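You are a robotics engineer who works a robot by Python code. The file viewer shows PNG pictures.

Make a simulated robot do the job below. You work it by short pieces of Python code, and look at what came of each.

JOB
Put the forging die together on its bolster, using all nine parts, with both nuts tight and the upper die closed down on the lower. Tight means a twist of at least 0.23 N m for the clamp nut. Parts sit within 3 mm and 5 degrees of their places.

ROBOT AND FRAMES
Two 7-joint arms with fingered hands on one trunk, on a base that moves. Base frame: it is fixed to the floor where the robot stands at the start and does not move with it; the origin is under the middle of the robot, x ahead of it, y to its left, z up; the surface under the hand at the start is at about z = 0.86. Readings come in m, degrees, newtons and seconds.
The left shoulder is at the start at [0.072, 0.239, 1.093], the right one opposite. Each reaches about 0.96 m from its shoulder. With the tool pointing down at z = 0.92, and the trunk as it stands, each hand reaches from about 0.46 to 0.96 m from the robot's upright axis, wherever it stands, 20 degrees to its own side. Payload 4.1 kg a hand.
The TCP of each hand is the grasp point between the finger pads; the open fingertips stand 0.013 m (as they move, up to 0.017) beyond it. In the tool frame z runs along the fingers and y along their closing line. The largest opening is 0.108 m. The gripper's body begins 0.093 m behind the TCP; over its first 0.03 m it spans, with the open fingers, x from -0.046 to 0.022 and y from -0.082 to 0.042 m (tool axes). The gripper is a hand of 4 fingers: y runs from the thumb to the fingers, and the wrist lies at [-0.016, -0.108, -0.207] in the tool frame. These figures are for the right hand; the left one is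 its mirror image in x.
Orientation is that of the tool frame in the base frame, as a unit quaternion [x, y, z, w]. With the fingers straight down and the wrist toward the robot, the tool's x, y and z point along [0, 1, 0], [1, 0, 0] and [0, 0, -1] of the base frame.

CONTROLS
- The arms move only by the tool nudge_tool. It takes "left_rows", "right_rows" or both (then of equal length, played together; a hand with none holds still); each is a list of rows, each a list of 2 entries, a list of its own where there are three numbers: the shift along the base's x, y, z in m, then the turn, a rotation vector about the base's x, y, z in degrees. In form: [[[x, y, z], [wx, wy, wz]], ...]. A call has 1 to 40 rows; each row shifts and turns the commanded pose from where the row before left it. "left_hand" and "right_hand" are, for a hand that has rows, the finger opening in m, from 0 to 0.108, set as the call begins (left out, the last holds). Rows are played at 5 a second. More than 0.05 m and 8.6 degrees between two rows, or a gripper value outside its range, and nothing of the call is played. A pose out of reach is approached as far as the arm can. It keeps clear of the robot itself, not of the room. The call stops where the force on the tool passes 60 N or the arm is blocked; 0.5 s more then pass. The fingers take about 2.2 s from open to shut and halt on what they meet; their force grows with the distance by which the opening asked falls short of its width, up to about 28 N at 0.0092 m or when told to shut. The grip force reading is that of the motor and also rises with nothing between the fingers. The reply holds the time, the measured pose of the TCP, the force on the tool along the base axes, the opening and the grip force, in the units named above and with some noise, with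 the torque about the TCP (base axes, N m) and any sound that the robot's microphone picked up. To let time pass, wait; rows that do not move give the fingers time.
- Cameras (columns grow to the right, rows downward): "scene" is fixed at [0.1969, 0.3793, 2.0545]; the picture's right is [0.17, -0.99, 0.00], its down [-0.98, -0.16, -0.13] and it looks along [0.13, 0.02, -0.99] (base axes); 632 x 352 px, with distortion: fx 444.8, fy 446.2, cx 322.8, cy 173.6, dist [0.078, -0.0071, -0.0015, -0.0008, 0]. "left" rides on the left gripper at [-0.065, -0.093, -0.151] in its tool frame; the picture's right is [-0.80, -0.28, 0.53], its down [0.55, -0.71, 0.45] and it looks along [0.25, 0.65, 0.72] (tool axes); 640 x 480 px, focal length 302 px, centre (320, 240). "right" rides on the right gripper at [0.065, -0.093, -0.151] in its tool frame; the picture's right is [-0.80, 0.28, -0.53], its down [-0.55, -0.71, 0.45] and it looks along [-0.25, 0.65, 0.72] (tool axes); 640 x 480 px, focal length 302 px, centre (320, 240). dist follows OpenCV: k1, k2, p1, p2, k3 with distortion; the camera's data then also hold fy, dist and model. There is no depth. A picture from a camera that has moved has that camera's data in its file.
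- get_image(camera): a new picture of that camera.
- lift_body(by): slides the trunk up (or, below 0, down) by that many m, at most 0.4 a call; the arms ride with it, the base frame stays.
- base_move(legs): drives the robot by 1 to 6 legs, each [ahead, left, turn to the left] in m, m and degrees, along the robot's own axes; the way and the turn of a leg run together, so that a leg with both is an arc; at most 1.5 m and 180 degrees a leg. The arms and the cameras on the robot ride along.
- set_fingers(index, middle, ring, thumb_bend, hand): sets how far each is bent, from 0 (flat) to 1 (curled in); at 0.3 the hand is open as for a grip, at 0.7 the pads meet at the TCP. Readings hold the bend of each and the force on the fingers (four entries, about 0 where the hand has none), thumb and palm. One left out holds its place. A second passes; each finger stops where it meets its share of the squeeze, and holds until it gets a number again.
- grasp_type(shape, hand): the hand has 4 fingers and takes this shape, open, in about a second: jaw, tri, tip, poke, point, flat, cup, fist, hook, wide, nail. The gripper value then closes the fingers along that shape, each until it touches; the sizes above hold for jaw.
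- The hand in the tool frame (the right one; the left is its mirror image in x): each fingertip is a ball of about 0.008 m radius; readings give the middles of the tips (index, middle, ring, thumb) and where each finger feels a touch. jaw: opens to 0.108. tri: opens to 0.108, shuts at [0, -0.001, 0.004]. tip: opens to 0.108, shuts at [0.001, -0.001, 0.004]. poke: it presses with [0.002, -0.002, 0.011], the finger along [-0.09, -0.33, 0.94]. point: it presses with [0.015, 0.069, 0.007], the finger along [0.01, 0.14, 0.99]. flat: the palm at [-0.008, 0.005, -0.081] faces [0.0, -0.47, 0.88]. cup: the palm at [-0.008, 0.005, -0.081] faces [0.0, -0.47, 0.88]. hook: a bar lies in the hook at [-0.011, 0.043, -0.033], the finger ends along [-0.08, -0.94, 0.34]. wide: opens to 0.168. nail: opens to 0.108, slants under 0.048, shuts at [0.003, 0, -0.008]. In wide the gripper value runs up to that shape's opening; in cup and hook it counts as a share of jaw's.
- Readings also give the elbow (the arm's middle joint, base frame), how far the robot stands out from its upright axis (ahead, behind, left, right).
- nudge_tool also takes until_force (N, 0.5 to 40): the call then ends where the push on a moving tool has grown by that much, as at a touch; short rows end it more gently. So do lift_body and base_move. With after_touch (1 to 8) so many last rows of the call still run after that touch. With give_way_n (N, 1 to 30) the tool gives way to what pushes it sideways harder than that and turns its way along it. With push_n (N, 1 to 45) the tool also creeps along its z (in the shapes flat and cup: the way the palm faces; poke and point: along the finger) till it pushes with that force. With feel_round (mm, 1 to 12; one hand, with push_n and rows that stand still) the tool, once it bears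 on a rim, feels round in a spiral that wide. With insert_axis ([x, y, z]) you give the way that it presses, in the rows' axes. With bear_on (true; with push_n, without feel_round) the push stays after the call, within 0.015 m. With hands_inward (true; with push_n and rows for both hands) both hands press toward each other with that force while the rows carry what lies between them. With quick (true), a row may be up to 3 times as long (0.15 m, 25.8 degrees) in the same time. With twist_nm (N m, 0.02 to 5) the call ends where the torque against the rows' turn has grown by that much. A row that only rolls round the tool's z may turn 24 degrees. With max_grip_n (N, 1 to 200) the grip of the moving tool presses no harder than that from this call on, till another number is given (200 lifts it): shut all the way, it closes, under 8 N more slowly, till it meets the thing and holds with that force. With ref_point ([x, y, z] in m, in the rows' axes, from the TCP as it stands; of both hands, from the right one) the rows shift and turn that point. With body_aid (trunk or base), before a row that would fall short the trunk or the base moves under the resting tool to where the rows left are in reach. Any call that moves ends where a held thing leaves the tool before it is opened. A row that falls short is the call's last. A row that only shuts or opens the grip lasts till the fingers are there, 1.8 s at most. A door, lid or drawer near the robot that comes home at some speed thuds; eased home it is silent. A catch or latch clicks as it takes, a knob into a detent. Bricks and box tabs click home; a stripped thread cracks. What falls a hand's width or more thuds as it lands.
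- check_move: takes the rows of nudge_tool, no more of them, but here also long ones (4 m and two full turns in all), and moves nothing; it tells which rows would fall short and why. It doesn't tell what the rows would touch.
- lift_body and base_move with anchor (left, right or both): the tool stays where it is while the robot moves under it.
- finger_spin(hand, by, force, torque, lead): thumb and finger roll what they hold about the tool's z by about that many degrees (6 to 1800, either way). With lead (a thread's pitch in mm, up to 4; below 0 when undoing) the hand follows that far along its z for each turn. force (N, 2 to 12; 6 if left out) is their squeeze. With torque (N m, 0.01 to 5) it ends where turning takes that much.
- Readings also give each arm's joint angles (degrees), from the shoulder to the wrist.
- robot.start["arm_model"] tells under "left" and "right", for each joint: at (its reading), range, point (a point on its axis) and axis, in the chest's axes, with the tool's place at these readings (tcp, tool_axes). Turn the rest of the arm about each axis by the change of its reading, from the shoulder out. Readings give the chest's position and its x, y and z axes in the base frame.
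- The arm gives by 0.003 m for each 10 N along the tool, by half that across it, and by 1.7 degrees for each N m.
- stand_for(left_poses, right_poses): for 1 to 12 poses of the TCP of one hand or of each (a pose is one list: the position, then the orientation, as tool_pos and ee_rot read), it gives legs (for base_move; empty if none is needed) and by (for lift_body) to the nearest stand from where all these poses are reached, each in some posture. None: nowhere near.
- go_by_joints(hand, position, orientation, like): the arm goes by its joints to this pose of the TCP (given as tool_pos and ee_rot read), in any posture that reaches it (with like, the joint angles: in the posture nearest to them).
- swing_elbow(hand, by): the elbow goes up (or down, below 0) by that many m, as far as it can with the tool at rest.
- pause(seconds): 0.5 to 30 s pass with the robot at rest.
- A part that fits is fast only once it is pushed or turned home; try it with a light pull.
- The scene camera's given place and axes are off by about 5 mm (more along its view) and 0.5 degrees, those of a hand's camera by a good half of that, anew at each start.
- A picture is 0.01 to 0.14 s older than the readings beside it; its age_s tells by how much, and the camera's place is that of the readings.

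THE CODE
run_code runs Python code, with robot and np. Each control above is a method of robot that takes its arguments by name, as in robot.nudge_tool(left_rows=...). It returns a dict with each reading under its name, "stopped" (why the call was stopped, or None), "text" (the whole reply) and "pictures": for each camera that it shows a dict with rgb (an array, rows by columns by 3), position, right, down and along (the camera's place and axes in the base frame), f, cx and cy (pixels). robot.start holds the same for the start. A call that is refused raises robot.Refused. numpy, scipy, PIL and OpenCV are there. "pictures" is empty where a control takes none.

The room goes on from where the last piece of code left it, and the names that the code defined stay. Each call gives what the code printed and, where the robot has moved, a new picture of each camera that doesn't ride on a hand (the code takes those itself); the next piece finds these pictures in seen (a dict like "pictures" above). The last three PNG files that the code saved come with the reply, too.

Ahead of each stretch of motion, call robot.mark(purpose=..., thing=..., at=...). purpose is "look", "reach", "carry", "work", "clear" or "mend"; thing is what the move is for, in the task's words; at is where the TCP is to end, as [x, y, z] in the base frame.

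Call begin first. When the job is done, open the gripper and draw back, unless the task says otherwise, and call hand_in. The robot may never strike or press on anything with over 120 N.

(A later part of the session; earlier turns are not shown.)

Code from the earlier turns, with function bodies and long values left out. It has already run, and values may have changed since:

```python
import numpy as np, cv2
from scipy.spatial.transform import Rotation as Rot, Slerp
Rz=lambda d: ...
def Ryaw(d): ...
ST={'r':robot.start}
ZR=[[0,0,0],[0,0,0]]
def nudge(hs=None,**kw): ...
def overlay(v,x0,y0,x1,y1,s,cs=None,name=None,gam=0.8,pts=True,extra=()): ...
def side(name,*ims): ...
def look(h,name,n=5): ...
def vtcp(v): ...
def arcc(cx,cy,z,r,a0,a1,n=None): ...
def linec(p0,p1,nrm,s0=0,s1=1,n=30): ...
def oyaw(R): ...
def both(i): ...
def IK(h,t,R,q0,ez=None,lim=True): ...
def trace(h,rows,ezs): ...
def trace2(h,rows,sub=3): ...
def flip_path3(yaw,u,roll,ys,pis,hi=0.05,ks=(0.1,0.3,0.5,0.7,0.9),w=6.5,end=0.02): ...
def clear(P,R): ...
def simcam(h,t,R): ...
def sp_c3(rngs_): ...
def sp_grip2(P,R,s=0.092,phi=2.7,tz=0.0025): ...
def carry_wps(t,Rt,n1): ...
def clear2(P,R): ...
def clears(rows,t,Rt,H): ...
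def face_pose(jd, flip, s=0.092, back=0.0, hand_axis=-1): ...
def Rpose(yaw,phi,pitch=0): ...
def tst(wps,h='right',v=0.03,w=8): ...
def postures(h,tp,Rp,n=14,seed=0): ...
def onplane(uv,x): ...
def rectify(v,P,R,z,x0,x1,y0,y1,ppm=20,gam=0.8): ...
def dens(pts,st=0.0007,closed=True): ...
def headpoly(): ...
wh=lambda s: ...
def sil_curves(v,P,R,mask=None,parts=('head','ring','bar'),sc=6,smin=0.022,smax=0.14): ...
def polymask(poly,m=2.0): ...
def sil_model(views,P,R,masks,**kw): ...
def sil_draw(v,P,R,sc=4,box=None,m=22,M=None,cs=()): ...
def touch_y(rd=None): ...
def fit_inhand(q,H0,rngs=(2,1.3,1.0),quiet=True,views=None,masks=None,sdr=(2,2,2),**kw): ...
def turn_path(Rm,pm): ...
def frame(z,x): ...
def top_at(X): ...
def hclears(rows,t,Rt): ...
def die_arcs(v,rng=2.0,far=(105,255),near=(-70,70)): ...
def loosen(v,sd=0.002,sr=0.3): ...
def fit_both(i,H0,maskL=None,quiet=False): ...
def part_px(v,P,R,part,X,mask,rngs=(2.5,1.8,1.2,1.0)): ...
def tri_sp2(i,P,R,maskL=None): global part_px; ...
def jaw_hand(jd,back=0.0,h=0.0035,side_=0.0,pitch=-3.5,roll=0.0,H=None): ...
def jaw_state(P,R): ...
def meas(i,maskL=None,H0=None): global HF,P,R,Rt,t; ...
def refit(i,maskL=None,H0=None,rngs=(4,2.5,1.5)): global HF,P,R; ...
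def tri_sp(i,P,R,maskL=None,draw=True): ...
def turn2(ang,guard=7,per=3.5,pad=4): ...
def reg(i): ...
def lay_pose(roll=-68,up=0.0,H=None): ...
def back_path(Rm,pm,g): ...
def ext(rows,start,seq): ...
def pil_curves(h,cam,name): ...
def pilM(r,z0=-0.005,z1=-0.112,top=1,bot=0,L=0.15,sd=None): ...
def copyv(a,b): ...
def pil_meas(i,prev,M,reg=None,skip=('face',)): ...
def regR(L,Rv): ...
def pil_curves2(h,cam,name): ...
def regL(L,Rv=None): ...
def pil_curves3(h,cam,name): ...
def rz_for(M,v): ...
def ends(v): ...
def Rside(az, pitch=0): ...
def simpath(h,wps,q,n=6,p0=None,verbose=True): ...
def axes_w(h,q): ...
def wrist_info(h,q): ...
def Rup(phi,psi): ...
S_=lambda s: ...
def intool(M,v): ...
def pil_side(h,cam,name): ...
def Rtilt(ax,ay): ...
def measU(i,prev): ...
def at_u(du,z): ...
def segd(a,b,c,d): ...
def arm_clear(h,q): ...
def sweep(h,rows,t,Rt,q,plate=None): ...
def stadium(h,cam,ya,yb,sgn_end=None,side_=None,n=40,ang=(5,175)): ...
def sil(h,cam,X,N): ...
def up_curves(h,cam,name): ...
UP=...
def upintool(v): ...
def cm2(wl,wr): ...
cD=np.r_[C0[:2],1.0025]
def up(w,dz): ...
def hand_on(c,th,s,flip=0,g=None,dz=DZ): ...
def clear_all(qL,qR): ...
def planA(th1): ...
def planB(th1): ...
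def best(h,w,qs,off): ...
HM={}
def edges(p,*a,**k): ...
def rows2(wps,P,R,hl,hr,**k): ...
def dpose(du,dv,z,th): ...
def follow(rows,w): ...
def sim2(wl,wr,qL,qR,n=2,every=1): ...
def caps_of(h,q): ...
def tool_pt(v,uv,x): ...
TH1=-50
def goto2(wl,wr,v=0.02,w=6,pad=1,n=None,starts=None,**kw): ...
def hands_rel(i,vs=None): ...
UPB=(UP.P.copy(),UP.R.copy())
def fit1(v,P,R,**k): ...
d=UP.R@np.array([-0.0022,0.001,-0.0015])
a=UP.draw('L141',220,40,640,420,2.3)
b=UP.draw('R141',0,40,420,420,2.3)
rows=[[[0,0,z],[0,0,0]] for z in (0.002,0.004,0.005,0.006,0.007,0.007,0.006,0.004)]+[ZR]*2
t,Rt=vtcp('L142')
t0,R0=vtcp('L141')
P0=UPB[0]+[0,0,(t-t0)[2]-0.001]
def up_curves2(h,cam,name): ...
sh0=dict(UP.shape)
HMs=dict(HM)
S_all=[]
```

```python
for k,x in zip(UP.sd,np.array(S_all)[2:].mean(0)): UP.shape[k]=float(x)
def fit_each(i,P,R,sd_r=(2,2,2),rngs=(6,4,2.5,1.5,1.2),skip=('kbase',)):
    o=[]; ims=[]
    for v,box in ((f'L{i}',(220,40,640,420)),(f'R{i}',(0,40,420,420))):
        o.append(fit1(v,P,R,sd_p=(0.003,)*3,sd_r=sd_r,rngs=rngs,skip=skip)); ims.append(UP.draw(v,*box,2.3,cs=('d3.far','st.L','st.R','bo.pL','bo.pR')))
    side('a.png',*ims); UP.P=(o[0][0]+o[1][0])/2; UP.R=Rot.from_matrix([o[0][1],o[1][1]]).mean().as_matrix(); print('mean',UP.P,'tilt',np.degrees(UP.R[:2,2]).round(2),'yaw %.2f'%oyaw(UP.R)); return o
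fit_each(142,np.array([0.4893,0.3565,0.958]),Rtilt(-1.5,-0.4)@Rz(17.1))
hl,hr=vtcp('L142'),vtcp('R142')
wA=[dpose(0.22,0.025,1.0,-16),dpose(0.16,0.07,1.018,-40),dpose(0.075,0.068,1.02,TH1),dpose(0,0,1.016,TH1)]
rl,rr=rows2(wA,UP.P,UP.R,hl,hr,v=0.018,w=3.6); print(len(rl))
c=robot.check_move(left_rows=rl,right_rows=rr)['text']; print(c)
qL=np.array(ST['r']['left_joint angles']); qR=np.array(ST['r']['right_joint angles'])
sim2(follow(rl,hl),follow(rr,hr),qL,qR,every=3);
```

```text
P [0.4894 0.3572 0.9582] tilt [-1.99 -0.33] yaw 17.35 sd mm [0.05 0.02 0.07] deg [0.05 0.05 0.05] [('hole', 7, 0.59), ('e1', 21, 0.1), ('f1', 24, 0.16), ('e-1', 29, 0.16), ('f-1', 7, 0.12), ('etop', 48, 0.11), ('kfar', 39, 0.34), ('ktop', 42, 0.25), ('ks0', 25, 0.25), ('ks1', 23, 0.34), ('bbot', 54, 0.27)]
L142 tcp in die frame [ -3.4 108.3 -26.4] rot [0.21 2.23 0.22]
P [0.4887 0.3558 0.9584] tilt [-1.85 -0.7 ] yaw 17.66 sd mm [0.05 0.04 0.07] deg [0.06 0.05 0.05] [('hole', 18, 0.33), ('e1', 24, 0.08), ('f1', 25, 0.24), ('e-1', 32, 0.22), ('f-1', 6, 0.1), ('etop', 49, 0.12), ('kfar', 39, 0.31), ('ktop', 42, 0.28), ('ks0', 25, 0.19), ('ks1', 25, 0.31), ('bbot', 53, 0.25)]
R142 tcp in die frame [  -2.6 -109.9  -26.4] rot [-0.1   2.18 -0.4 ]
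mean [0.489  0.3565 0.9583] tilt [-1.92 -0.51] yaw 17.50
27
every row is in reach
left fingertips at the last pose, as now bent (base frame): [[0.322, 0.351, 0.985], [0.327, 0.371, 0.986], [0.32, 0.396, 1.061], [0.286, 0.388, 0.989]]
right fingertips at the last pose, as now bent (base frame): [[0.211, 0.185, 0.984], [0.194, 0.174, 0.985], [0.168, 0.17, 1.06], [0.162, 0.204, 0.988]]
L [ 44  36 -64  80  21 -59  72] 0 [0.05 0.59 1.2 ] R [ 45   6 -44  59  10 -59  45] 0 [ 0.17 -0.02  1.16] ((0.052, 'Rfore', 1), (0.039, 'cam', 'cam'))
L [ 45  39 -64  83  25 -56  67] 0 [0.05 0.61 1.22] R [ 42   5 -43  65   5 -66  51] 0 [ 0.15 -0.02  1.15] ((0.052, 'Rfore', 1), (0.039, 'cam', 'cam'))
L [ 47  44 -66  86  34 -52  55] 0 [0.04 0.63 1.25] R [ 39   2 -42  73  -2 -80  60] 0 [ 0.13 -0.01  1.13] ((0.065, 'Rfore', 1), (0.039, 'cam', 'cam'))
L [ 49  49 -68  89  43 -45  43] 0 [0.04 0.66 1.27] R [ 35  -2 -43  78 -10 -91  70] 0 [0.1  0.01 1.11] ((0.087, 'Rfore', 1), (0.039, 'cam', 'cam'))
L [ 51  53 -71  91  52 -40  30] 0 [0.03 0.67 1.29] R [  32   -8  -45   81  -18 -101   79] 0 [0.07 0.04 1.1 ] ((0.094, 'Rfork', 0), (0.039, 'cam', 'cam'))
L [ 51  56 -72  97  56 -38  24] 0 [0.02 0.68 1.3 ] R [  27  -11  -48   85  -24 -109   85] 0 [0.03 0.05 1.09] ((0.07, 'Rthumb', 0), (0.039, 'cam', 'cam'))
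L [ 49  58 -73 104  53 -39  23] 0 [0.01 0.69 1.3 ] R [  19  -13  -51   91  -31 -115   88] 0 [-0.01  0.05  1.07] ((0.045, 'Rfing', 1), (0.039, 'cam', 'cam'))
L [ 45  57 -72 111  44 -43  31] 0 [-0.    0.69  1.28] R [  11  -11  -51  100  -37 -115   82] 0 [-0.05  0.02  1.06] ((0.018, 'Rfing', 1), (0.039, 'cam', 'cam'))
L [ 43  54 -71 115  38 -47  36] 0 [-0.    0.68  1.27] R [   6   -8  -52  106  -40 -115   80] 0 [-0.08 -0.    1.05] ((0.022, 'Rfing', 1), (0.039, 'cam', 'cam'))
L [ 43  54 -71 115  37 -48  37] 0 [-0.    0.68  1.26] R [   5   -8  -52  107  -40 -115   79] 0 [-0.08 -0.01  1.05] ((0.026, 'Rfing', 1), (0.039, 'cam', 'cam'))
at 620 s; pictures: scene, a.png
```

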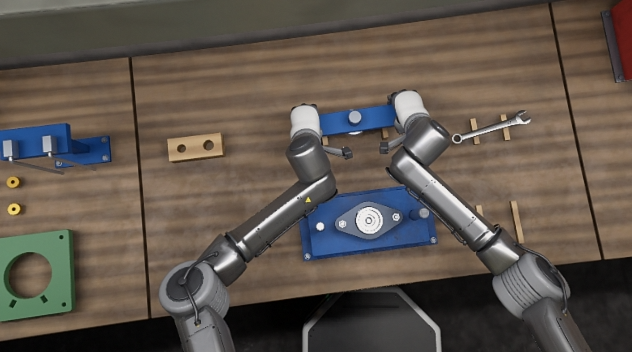

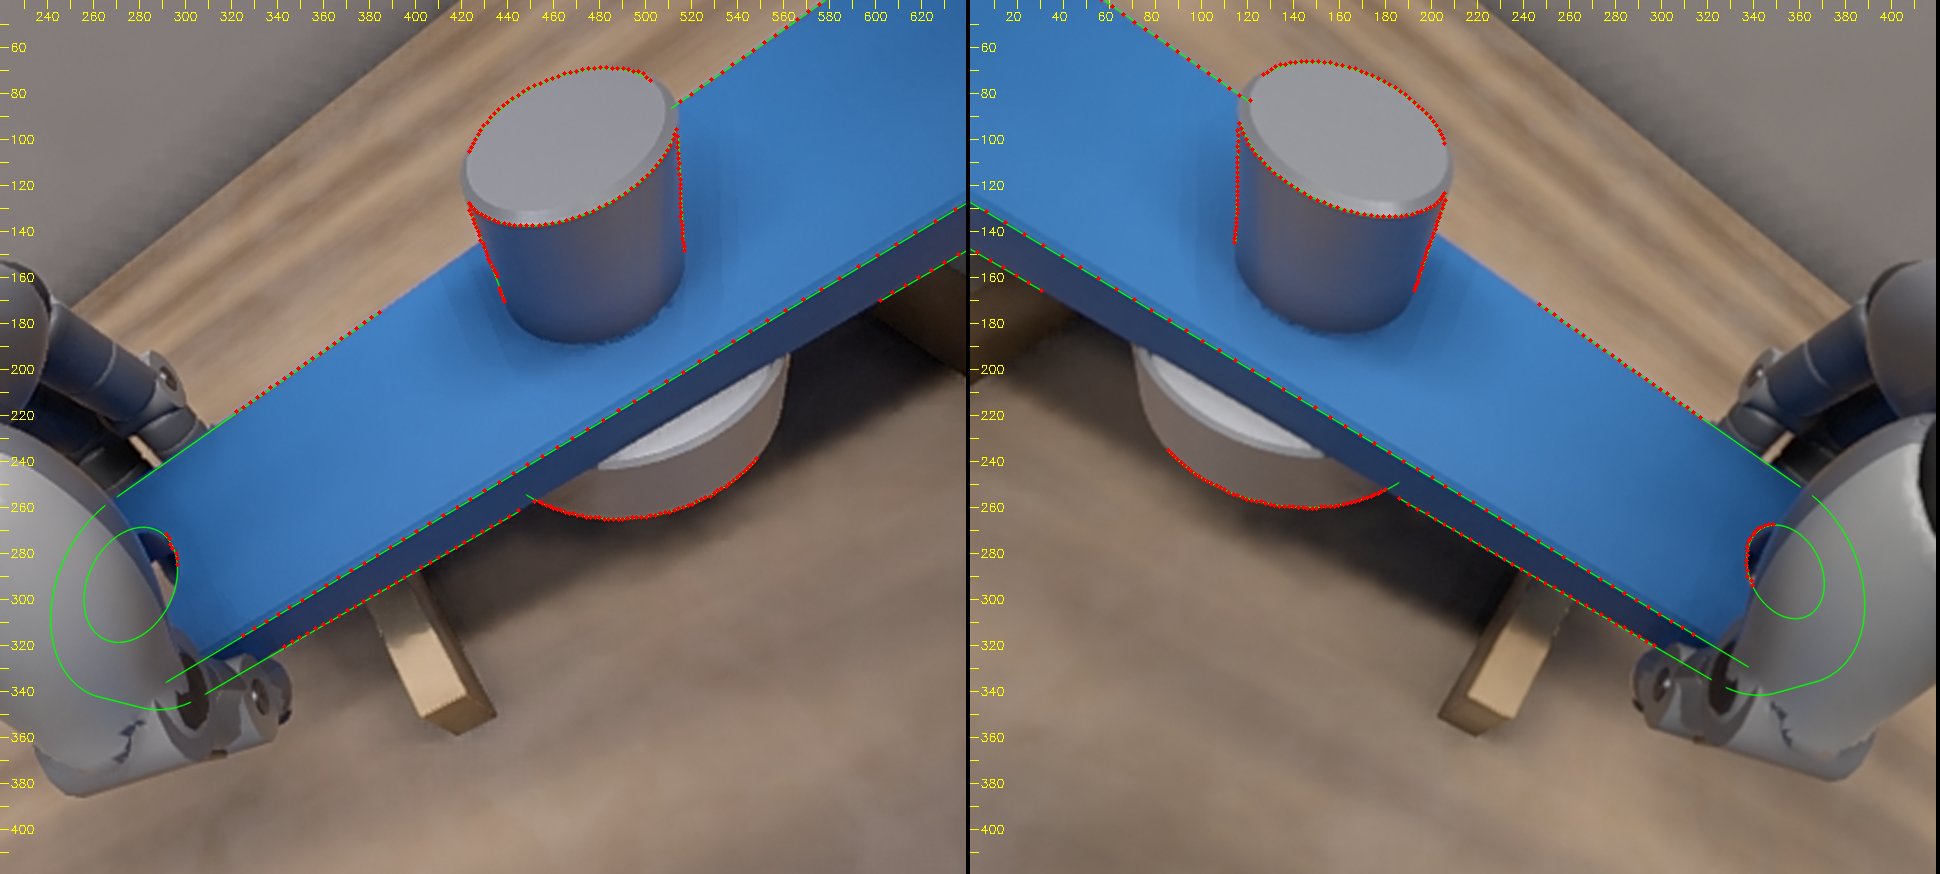

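```python
def predict(i,j):
    o=[]
    for h in 'LR':
        t0,R0=vtcp(f'{h}{i}'); t,Rt=vtcp(f'{h}{j}'); o.append((t+Rt@R0.T@(UP.P-t0),Rt@R0.T@UP.R))
    return (o[0][0]+o[1][0])/2,Rot.from_matrix([o[0][1],o[1][1]]).mean().as_matrix()
r=nudge(left_rows=rl+[ZR],right_rows=rr+[ZR])
both(143); look('scene','S143',6)
print(clear_all(np.array(r['left_joint angles']),np.array(r['right_joint angles'])))
o=fit_each(143,*predict(142,143))
side('b.png',overlay('L143',0,0,640,480,1.5,['d3.far','st.L','st.R','bo.pL','bo.pR'],gam=0.8,pts=False),overlay('R143',0,0,640,480,1.5,['d3.far','st.L','st.R','bo.pL','bo.pR'],gam=0.8,pts=False))
```

```text
t 627.3 stopped: None
left pos [0.3065, 0.373, 0.9909] yaw -33.28 tilt [-1.62  1.08] F [1.4, 3.4, -14.8] M [0.01, 0.02, 0.07] open 0.0319 grip 27.9
   ff [18.4, 8.4, 0.0, 0.0, 27.5, 0.1] tips [[-0.0101, 0.0252, 0.0027], [0.009, 0.0194, 0.0044], [0.0263, -0.0039, -0.0703], [0.0025, -0.0254, 0.0012]] 
   q [43.1, 53.9, -71.1, 115.8, 36.6, -48.6, 37.6] elbow [-0.0111, 0.6821, 1.2632]
right pos [0.1843, 0.1908, 0.9912] yaw -33.38 tilt [-1.89  1.58] F [-1.7, -2.7, -15.2] M [0.08, 0.07, -0.17] open 0.0321 grip 27.9
   ff [16.9, 12.9, 0.1, 0.0, 28.2, 0.0] tips [[0.0088, 0.0247, 0.0032], [-0.0115, 0.0164, 0.0036], [-0.0268, -0.0043, -0.071], [-0.0018, -0.0252, 0.0018]] 
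   q [74.6, 19.6, -108.1, 126.5, 50.9, -105.8, 173.5] elbow [0.2605, -0.0387, 1.323]
  | left_touch: [[-0.0107, 0.031, -0.0101], [0.0078, 0.0294, -0.0103], -, [0.0007, -0.0236, -0.0083]]
  | right_touch: [[0.0099, 0.0303, -0.011], [-0.0109, 0.0298, -0.0118], -, [-0.0002, -0.0238, -0.0096]]
  | left joints allow a turn about the tool's z of: [210.0, -40.0]
  | right joints allow a turn about the tool's z of: [0.0, -360.0]
L143 tcp [0.3064 0.3731 0.9894] vs reading (mm) [-0.1  0.1 -1.5] deg [ 0.1  -0.03  0.12] sd 0.0
R143 tcp [0.1834 0.1913 0.9922] vs reading (mm) [-0.9  0.5  1. ] deg [ 0.01 -0.16 -0.06] sd 0.0
((0.027, 'Lthumb', 0), (0.039, 'cam', 'cam'))
P [0.2485 0.2812 1.018 ] tilt [0.09 0.48] yaw -34.25 sd mm [0.04 0.05 0.07] deg [0.05 0.05 0.05] [('hole', 7, 0.43), ('e1', 22, 0.12), ('f1', 24, 0.27), ('e-1', 28, 0.22), ('f-1', 6, 0.36), ('etop', 47, 0.11), ('kfar', 39, 0.19), ('ktop', 42, 0.24), ('ks0', 25, 0.2), ('ks1', 25, 0.22), ('bbot', 49, 0.38)]
L143 tcp in die frame [ -3.9 108.7 -26.8] rot [0.54 2.16 1.1 ]
P [0.2477 0.2808 1.0188] tilt [-0.24  0.14] yaw -33.95 sd mm [0.06 0.03 0.08] deg [0.06 0.06 0.05] [('hole', 18, 0.22), ('e1', 24, 0.16), ('f1', 23, 0.35), ('e-1', 32, 0.25), ('f-1', 6, 0.7), ('etop', 51, 0.3), ('kfar', 39, 0.28), ('ktop', 42, 0.23), ('ks0', 25, 0.13), ('ks1', 25, 0.21), ('bbot', 43, 0.36)]
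R143 tcp in die frame [  -2.9 -110.1  -27.2] rot [0.34 2.6  0.51]
mean [0.2481 0.281  1.0184] tilt [-0.07  0.31] yaw -34.10
at 627 s; pictures: scene, a.png, b.png
```

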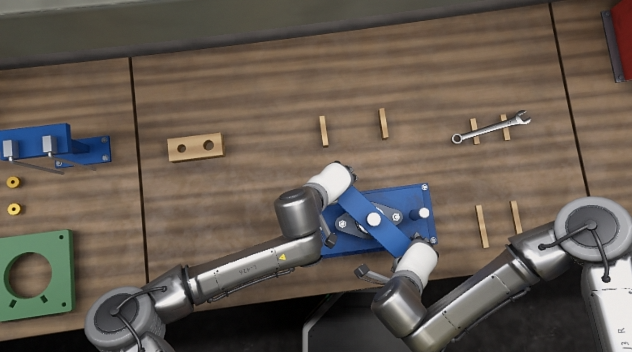

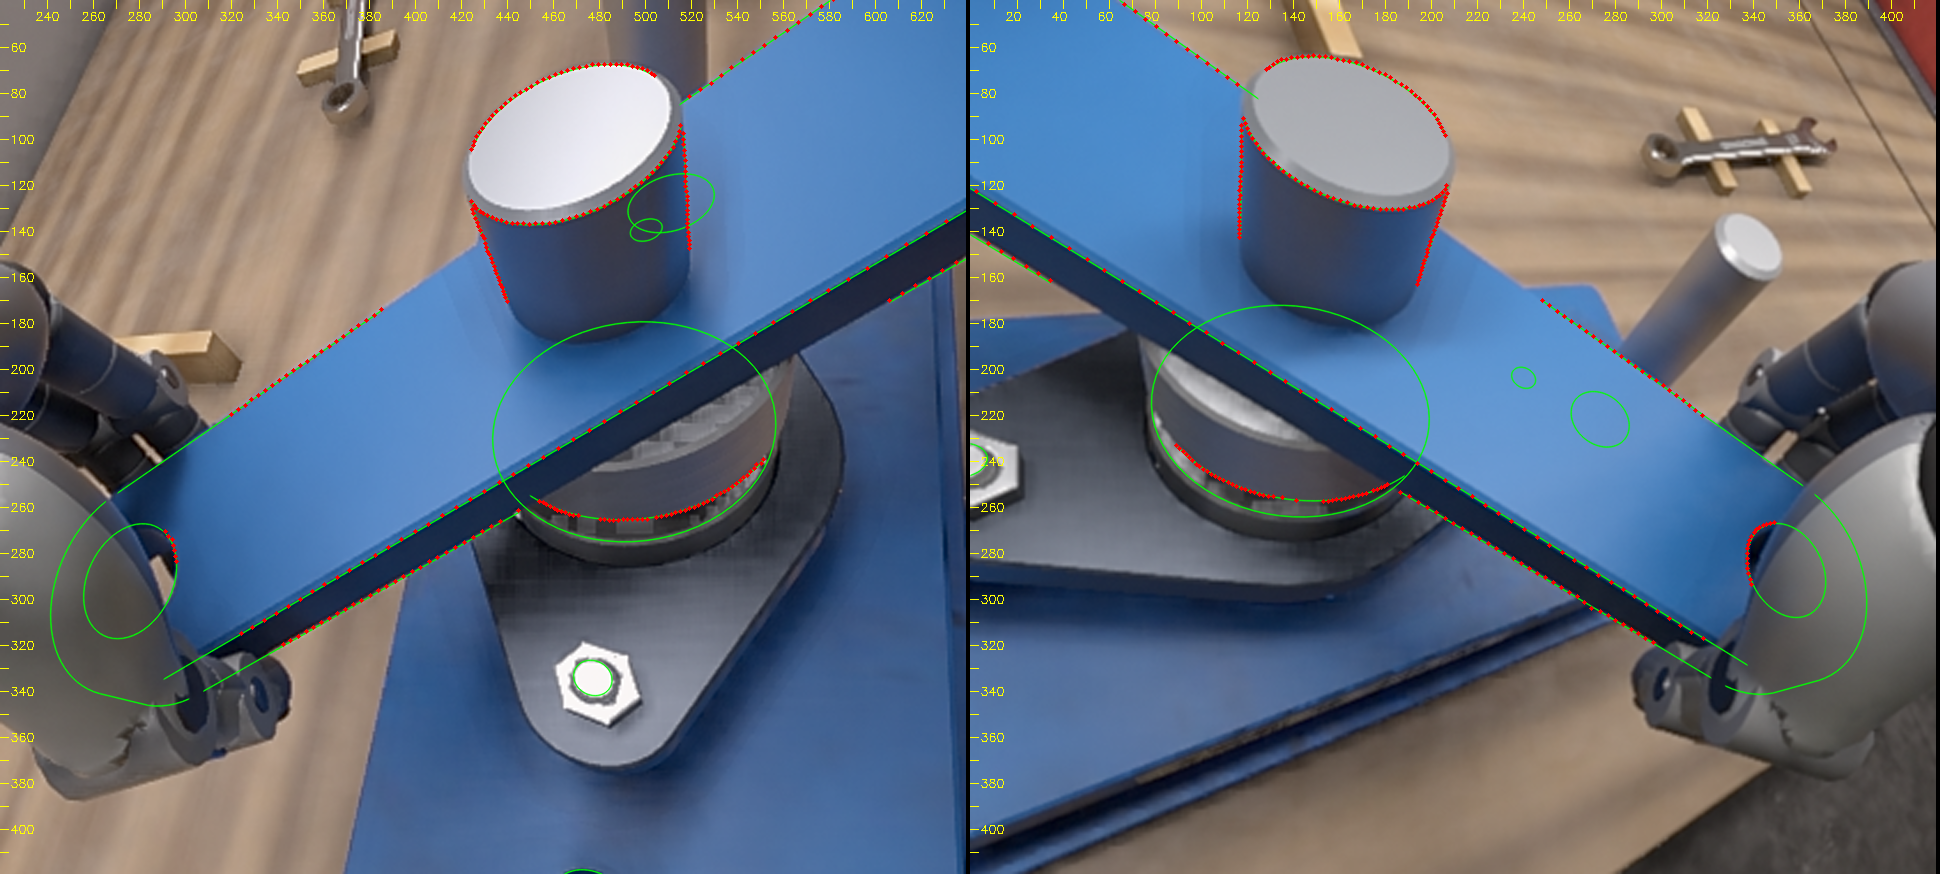

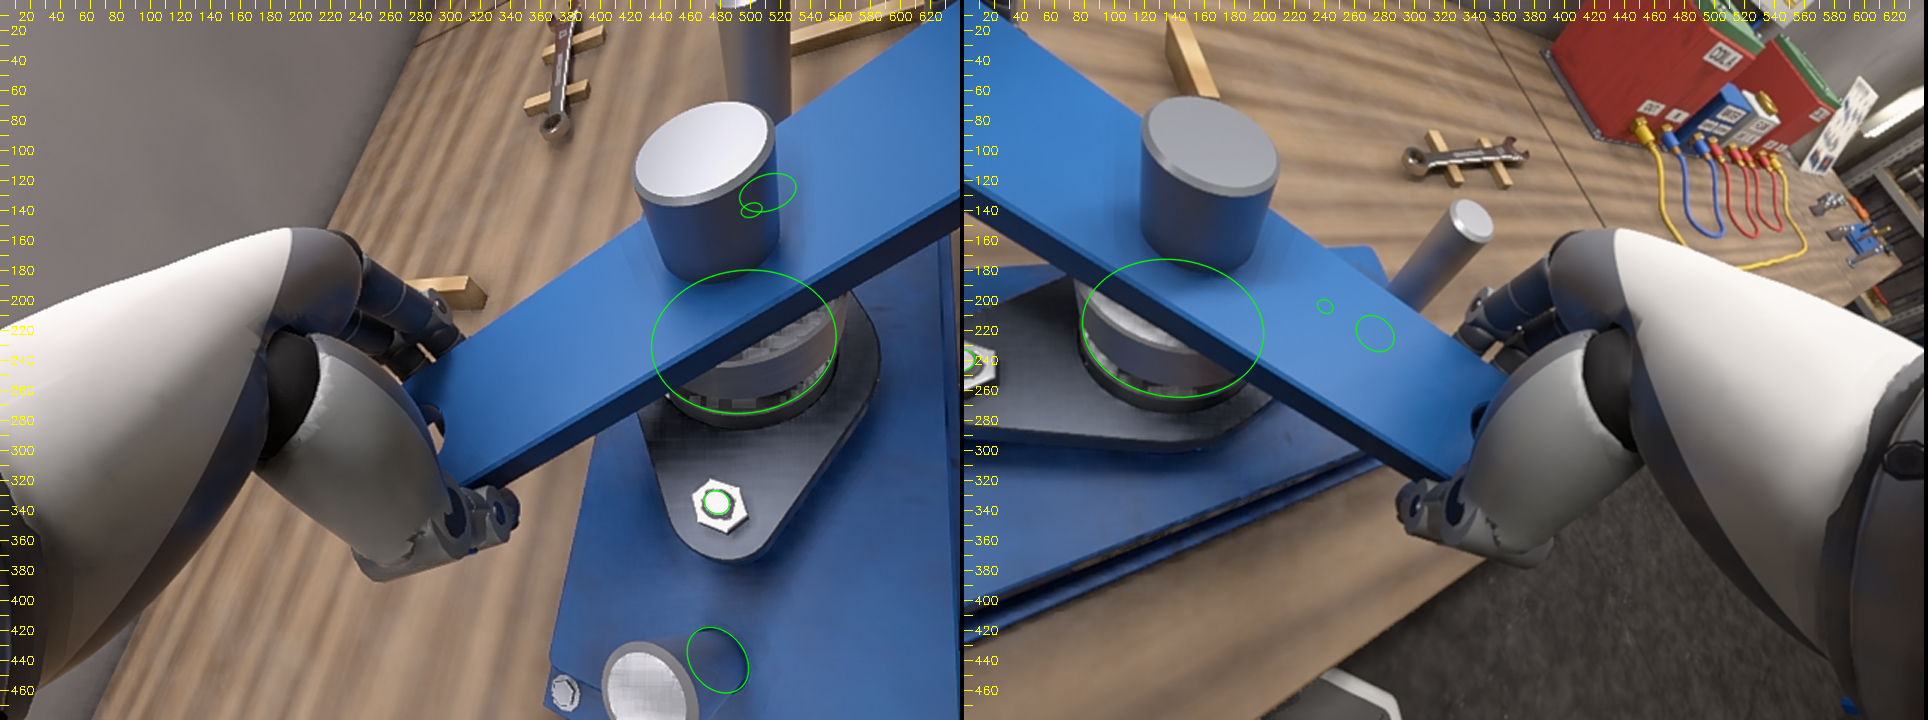

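```python
rows=[[[0.0004,0.0005,-0.003],[0,0,0]],[[0.0003,0.0004,-0.004],[0,0,0]],[[0,0,-0.004],[0,0,0]]]+[[[0,0,-0.002],[0,0,0]]]*6
c=robot.check_move(left_rows=rows,right_rows=rows)['text']; print(c)
if 'every row' in c:
    r=nudge(left_rows=rows,right_rows=rows,until_force=11)
    both(144); o=fit_each(144,*predict(143,144))
```

```text
every row is in reach
left fingertips at the last pose, as now bent (base frame): [[0.322, 0.351, 0.963], [0.328, 0.371, 0.962], [0.321, 0.397, 1.038], [0.287, 0.389, 0.965]]
right fingertips at the last pose, as now bent (base frame): [[0.211, 0.187, 0.962], [0.193, 0.174, 0.962], [0.169, 0.171, 1.037], [0.163, 0.205, 0.965]]
t 629.4 stopped: stopped in row 8 (right hand): the force on the tool changed by as much as was asked; the commanded pose now lies on the row's line, as far along as the tool got
left pos [0.3077, 0.3722, 0.9766] yaw -33.38 tilt [-1.62  1.08] F [0.5, 0.4, -14.0] M [0.04, -0.01, 0.08] open 0.0293 grip 28.1
   ff [19.4, 9.2, 0.0, 0.0, 27.1, 0.0] tips [[-0.0098, 0.0226, 0.0033], [0.0092, 0.0155, 0.0039], [0.0263, -0.0039, -0.0703], [0.001, -0.0225, 0.0012]] 
   q [42.2, 53.0, -71.5, 113.9, 35.7, -47.3, 37.0] elbow [-0.0102, 0.6789, 1.2579]
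right pos [0.1836, 0.1927, 0.9757] yaw -33.28 tilt [-1.68  1.43] F [0.6, 0.4, -12.5] M [0.03, -0.01, -0.12] open 0.0286 grip 27.8
   ff [15.7, 13.9, 0.0, 0.1, 28.8, 0.1] tips [[0.0091, 0.024, 0.0033], [-0.0111, 0.0147, 0.0029], [-0.0268, -0.0043, -0.071], [-0.0017, -0.0222, 0.0019]] 
   q [73.3, 18.8, -109.3, 124.5, 49.1, -105.1, 173.0] elbow [0.2586, -0.0384, 1.3116]
  | left_touch: [[-0.011, 0.0294, -0.0111], [0.0086, 0.0291, -0.0114], -, [0.0015, -0.0243, -0.0095]]
  | right_touch: [[0.0105, 0.0298, -0.0111], [-0.0109, 0.0295, -0.0106], -, [-0.0012, -0.0235, -0.0095]]
  | left joints allow a turn about the tool's z of: [210.0, -40.0]
  | right joints allow a turn about the tool's z of: [10.0, -360.0]
  | stopped in row 8 (right hand): the force on the tool changed by as much as was asked; the commanded pose now lies on the row's line, as far along as the tool got
L144 tcp [0.3075 0.3738 0.9772] vs reading (mm) [-0.2  1.6  0.6] deg [ 0.08 -0.03  0.12] sd 0.0
R144 tcp [0.1828 0.193  0.9783] vs reading (mm) [-0.8  0.3  2.6] deg [ 0.05 -0.16 -0.02] sd 0.0
P [0.2489 0.2815 1.0043] tilt [-0.13  0.26] yaw -34.51 sd mm [0.04 0.05 0.07] deg [0.06 0.05 0.05] [('hole', 5, 0.52), ('e1', 22, 0.08), ('f1', 24, 0.19), ('e-1', 29, 0.21), ('f-1', 6, 0.32), ('etop', 47, 0.11), ('kfar', 39, 0.17), ('ktop', 42, 0.19), ('ks0', 25, 0.19), ('ks1', 25, 0.28), ('bbot', 44, 0.31)]
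L144 tcp in die frame [ -3.5 108.6 -27.2] rot [0.21 2.21 1.25]
P [0.2476 0.2823 1.0046] tilt [-0.46  0.1 ] yaw -34.27 sd mm [0.03 0.02 0.  ] deg [0.05 0.05 0.04] [('hole', 17, 0.23), ('e1', 24, 0.17), ('f1', 22, 0.28), ('e-1', 28, 0.29), ('f-1', 7, 0.56), ('etop', 51, 0.28), ('kfar', 39, 0.3), ('ktop', 42, 0.25), ('ks0', 25, 0.11), ('ks1', 25, 0.15), ('bbot', 30, 0.24)]
R144 tcp in die frame [  -3.  -110.3  -27.5] rot [0.21 2.53 0.96]
mean [0.2483 0.2819 1.0045] tilt [-0.3   0.18] yaw -34.39
at 629 s; pictures: scene, a.png
```

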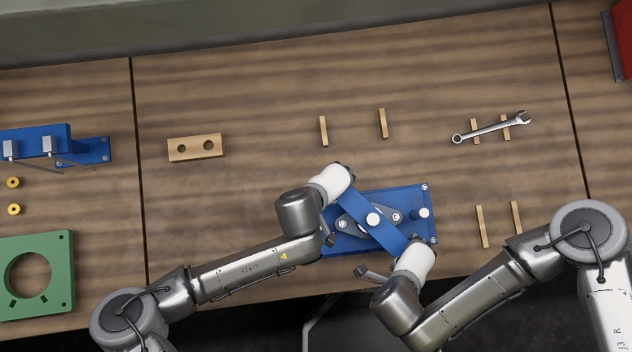

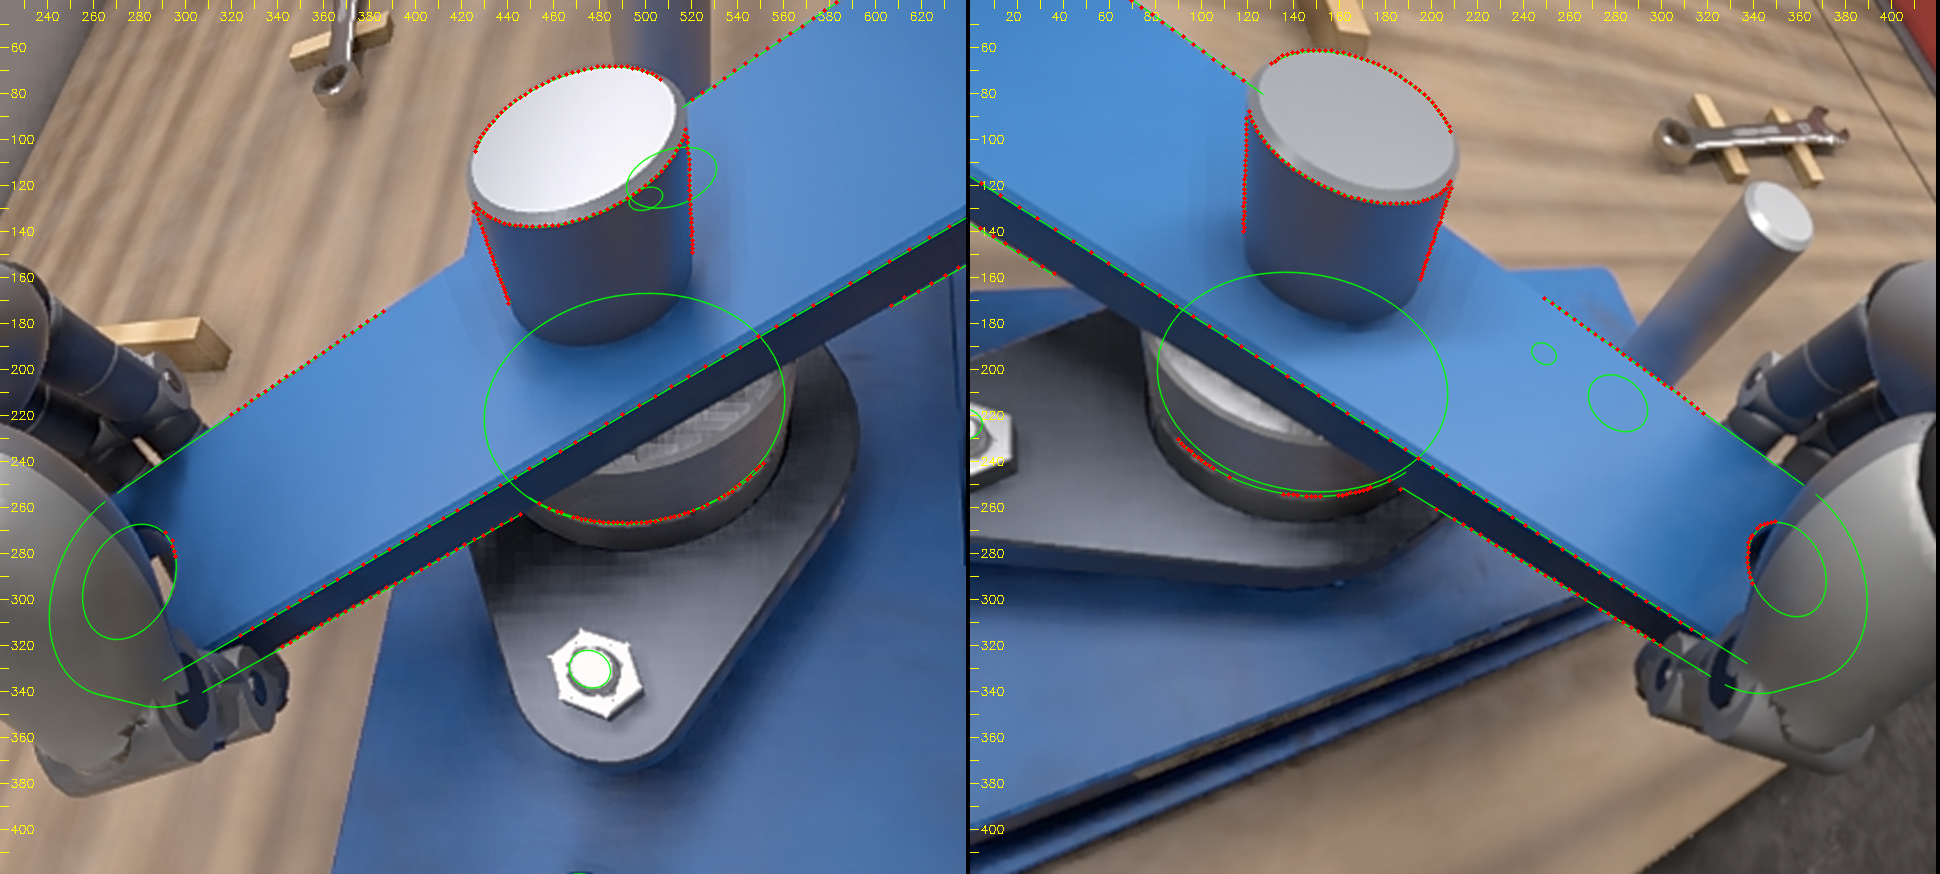

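```python
cD2=UP.P.copy(); cD2[2]=1.0045; TH2=oyaw(UP.R)-16.8; G2=0.076; print(cD2,TH2)
hl,hr=vtcp('L144'),vtcp('R144'); qL=np.array(ST['r']['left_joint angles']); qR=np.array(ST['r']['right_joint angles'])
def hB(c,th,h): return hand_on(np.array(c)+Rz(16.8+th)@[(-0.002 if h=='left' else 0.002),0,0],th,-1 if h=='left' else 1,0 if h=='left' else 1,g=G2)
gl2,gr2=hB(cD2,TH2,'left'),hB(cD2,TH2,'right')
swl=[up(hl,0.06),up(hl,0.075),up(hand_on(cD2,TH2,1,g=0.05),0.078),up(gl2,0.075),up(gl2,0.06),up(gl2,0.05)]
swr=[up(hr,0.06),(np.array([0.215,0.125,1.07]),Ryaw(0)),(np.array([0.30,0.11,1.08]),Ryaw(45)),(np.array([0.35,0.19,1.08]),Ryaw(90)),(np.array([0.34,0.29,1.075]),Ryaw(130)),up(gr2,0.065)]
dl=[up(gl2,0.03),gl2]; dr=[up(gr2,0.03),gr2]
print('swap'); qLb,qRb=sim2(swl+dl,swr+dr,qL,qR,n=5)
B_=[(cD2+[0,0,0.02],TH2)]+[(cD2+[0,0,min(0.064,0.025+0.01*k)],TH2+(-180-TH2)*k/12) for k in range(1,13)]+[(cD2+[0,0,0.04],-180),(cD2,-180)]
bl=[hB(c,th,'left') for c,th in B_]; br=[hB(c,th,'right') for c,th in B_]
print('B'); sim2(bl,br,qLb,qRb,n=3,every=2)
cm2(swl+dl+bl,swr+dr+br)
```

```text
[0.2483 0.2819 1.0045] -51.18901748754482
swap
L [ 47  57 -70 120  41 -51  38] 0 [0.   0.69 1.29] R [  75   21 -102  130   55 -111  172] 0 [ 0.27 -0.05  1.33] ((0.039, 'Rfing', 1), (0.04, 'cam', 'cam'))
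L [ 48  58 -69 121  43 -52  38] 0 [0.   0.69 1.3 ] R [  83   40 -118  143   27  -93  144] 0 [ 0.28 -0.15  1.42] ((0.036, 'Rfing', 1), (0.143, 'cam', 'cam'))
L [ 46  54 -69 128  35 -57  44] 0 [0.01 0.68 1.28] R [  91   57 -127  129    7  -39  104] 0 [ 0.24 -0.25  1.49] ((0.042, 'Rfing', 1), (0.112, 'fing', 'fing'))
L [ 43  41 -75 136  21 -75  56] 0 [0.03 0.62 1.21] R [  97   44 -130  100    5   10   82] 0 [ 0.27 -0.16  1.51] ((0.036, 'Lfing', 1), (0.073, 'fing', 'fing'))
L [ 42  40 -76 134  19 -73  55] 0 [0.02 0.62 1.21] R [  97   23 -130   71    1   46   66] 0 [ 0.28 -0.02  1.47] ((0.031, 'Lfing', 1), (0.078, 'hand', 'hand'))
L [ 41  40 -77 133  18 -72  55] 0 [0.02 0.62 1.2 ] R [  96   12 -130   62   -1   54   61] 0 [0.26 0.05 1.44] ((0.028, 'Lfing', 1), (0.07, 'hand', 'cam'))
L [ 39  40 -78 130  16 -70  55] 0 [0.01 0.61 1.19] R [  92   10 -131   58   -1   53   59] 0 [0.26 0.05 1.41] ((0.022, 'Rfing', 0), (0.064, 'hand', 'cam'))
L [ 37  39 -79 127  13 -66  54] 0 [0.   0.61 1.18] R [  89    8 -132   54   -1   54   57] 0 [0.26 0.06 1.38] ((0.015, 'Rfing', 0), (0.064, 'hand', 'cam'))
B
L [ 39  40 -78 129  15 -69  54] 0 [0.01 0.61 1.19] R [  91    9 -131   57   -1   53   58] 0 [0.26 0.05 1.4 ] ((0.02, 'Rfing', 0), (0.064, 'hand', 'cam'))
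L [ 46  50 -81 134  30 -54  36] 0 [0.02 0.66 1.26] R [  94   19 -129   72    2   36   70] 0 [ 0.28 -0.    1.44] ((0.056, 'Rfing', 0), (0.064, 'hand', 'cam'))
L [ 59  57 -89 135  53 -39  10] 0 [0.04 0.68 1.34] R [  96   28 -128   87    5   16   81] 0 [ 0.28 -0.05  1.47] ((0.081, 'Lthumb', 0), (0.064, 'hand', 'cam'))
L [ 71  59 -94 130  88 -36 -32] 0 [0.06 0.68 1.4 ] R [  95   34 -127  100    8   -5   90] 0 [ 0.28 -0.09  1.48] ((0.051, 'Lthumb', 0), (0.064, 'hand', 'cam'))
L [ 71  56 -88 120 111 -51 -67] 0 [0.08 0.66 1.4 ] R [  93   37 -125  111   11  -28  102] 0 [ 0.28 -0.12  1.47] ((0.024, 'Rthumb', 1), (0.064, 'hand', 'cam'))
L [ 73  51 -86 111 118 -68 -89] 0 [0.1  0.64 1.4 ] R [  91   37 -123  121   16  -51  115] 0 [ 0.28 -0.12  1.46] ((0.014, 'Rthumb', 1), (0.064, 'hand', 'cam'))
L [  75   45  -86  102  118  -82 -108] 0 [0.13 0.61 1.39] R [  89   33 -120  127   25  -72  131] 0 [ 0.28 -0.1   1.44] ((0.026, 'Lfing', 0), (0.064, 'hand', 'cam'))
L [  70   41  -89   97  113  -79 -111] 0 [0.13 0.59 1.35] R [  83   29 -123  120   19  -71  132] 0 [ 0.28 -0.09  1.39] ((0.022, 'Lfing', 0), (0.064, 'hand', 'cam'))
every row is in reach
at 629 s; pictures: scene
```

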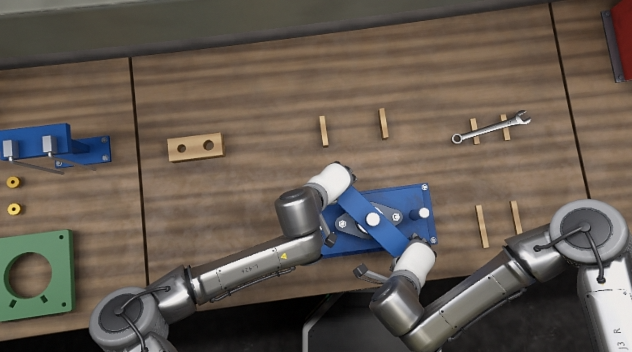

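```python
rows=[[[0,0,-0.002],[0,0,0]],[[0,0,-0.0015],[0,0,0]],ZR]
r=nudge(left_rows=rows,right_rows=rows)
fl,fr=r['left_wrist_force'][2],r['right_wrist_force'][2]
if abs(fl-fr)<7 and fl+fr>-18:
    robot.mark(purpose='clear',thing='upper die',at=(hl[0]+[0,0,0.06]).round(3).tolist())
    r=nudge(left_rows=[ZR]*5,right_rows=[ZR]*5,left_hand=0.072,right_hand=0.072)
HM['left']=np.array([[0,150],[250,145],[338,235],[330,258],[290,270],[318,335],[360,365],[358,400],[300,412],[0,480]],np.int32); HM['right']=np.array([[640-x,y] for x,y in HM['left']],np.int32)
both(145); o=fit_each(145,UP.P,UP.R)
```

```text
t 630.5 stopped: None
left pos [0.3072, 0.3723, 0.9763] yaw -33.28 tilt [-1.41  0.93] F [2.0, 2.0, -4.8] M [-0.07, 0.01, 0.17] open 0.0291 grip 27.8
   ff [18.3, 8.9, 0.1, 0.0, 26.2, 0.1] tips [[-0.0098, 0.0226, 0.0033], [0.0092, 0.0155, 0.0039], [0.0263, -0.0039, -0.0703], [0.001, -0.0225, 0.0012]] 
   q [42.0, 52.9, -71.4, 113.7, 35.5, -47.1, 37.0] elbow [-0.0116, 0.6749, 1.2583]
right pos [0.1838, 0.1925, 0.9753] yaw -33.28 tilt [-1.74  1.53] F [-0.4, -2.6, -2.9] M [0.06, -0.05, -0.09] open 0.0286 grip 27.5
   ff [14.9, 12.7, 0.1, 0.0, 27.7, 0.0] tips [[0.0091, 0.024, 0.0033], [-0.0111, 0.0147, 0.0029], [-0.0268, -0.0043, -0.071], [-0.0017, -0.0222, 0.0019]] 
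   q [73.2, 18.8, -109.4, 124.2, 48.8, -104.9, 172.7] elbow [0.2586, -0.0384, 1.3116]
  | left_touch: [[-0.0124, 0.0297, -0.0108], [0.0091, 0.0297, -0.0112], -, [0.0006, -0.0237, -0.0088]]
  | right_touch: [[0.0092, 0.0299, -0.0128], [-0.0107, 0.0299, -0.0114], -, [-0.0014, -0.0241, -0.0094]]
  | left joints allow a turn about the tool's z of: [210.0, -40.0]
  | right joints allow a turn about the tool's z of: [10.0, -360.0]
t 634.7 stopped: None
left pos [0.3082, 0.3741, 0.9774] yaw -32.97 tilt [-1.83  0.96] F [-0.3, 0.2, -0.2] M [-0.01, 0.02, 0.02] open 0.0705 grip 0.1
   ff [0.0, 0.1, 0.0, 0.0, 0.1, 0.0] tips [[-0.0105, 0.0432, 0.0041], [0.0105, 0.0429, 0.0041], [0.0271, -0.0085, -0.0608], [0.0049, -0.0439, 0.0019]] 
   q [42.3, 52.8, -71.4, 113.3, 36.2, -47.0, 36.8] elbow [-0.0111, 0.6748, 1.2547]
right pos [0.1839, 0.1925, 0.9743] yaw -33.02 tilt [-1.79  1.38] F [1.1, -0.2, -0.5] M [-0.01, 0.0, 0.01] open 0.0719 grip 0.0
   ff [0.0, 0.1, 0.0, 0.1, 0.0, 0.0] tips [[0.0105, 0.0433, 0.0049], [-0.0099, 0.0442, 0.0041], [-0.0276, -0.0082, -0.0597], [-0.005, -0.0433, 0.0023]] 
   q [73.0, 18.9, -109.4, 123.8, 48.8, -104.7, 172.1] elbow [0.26, -0.0404, 1.3097]
  | left joints allow a turn about the tool's z of: [210.0, -40.0]
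  | right joints allow a turn about the tool's z of: [10.0, -360.0]
L145 tcp [0.3086 0.3743 0.9761] vs reading (mm) [ 0.4  0.2 -1.3] deg [ 0.07 -0.11 -0.07] sd 0.0
R145 tcp [0.1842 0.1927 0.9765] vs reading (mm) [0.3 0.2 2.2] deg [-0.02 -0.16 -0.01] sd 0.0
P [0.2494 0.2827 1.0049] tilt [-0.17  0.29] yaw -34.32 sd mm [0.04 0.03 0.04] deg [0.06 0.06 0.05] [('hole', 4, 0.51), ('e1', 21, 0.17), ('f1', 23, 0.16), ('e-1', 34, 0.2), ('f-1', 5, 0.35), ('etop', 49, 0.09), ('kfar', 39, 0.17), ('ktop', 42, 0.18), ('ks0', 25, 0.17), ('ks1', 24, 0.21), ('bbot', 47, 0.41)]
L145 tcp in die frame [ -3.  108.9 -27.7] rot [0.06 2.31 1.28]
P [0.2474 0.2826 1.0045] tilt [-0.42  0.15] yaw -34.01 sd mm [0.06 0.03 0.08] deg [0.06 0.06 0.05] [('hole', 6, 0.5), ('e1', 23, 0.16), ('f1', 21, 0.4), ('e-1', 33, 0.31), ('f-1', 6, 0.49), ('etop', 52, 0.23), ('kfar', 39, 0.23), ('ktop', 42, 0.24), ('ks0', 25, 0.12), ('ks1', 25, 0.22), ('bbot', 24, 0.51)]
R145 tcp in die frame [  -2.4 -110.1  -29. ] rot [0.12 2.55 0.98]
mean [0.2484 0.2827 1.0047] tilt [-0.3   0.22] yaw -34.17
at 635 s; pictures: scene, a.png
```

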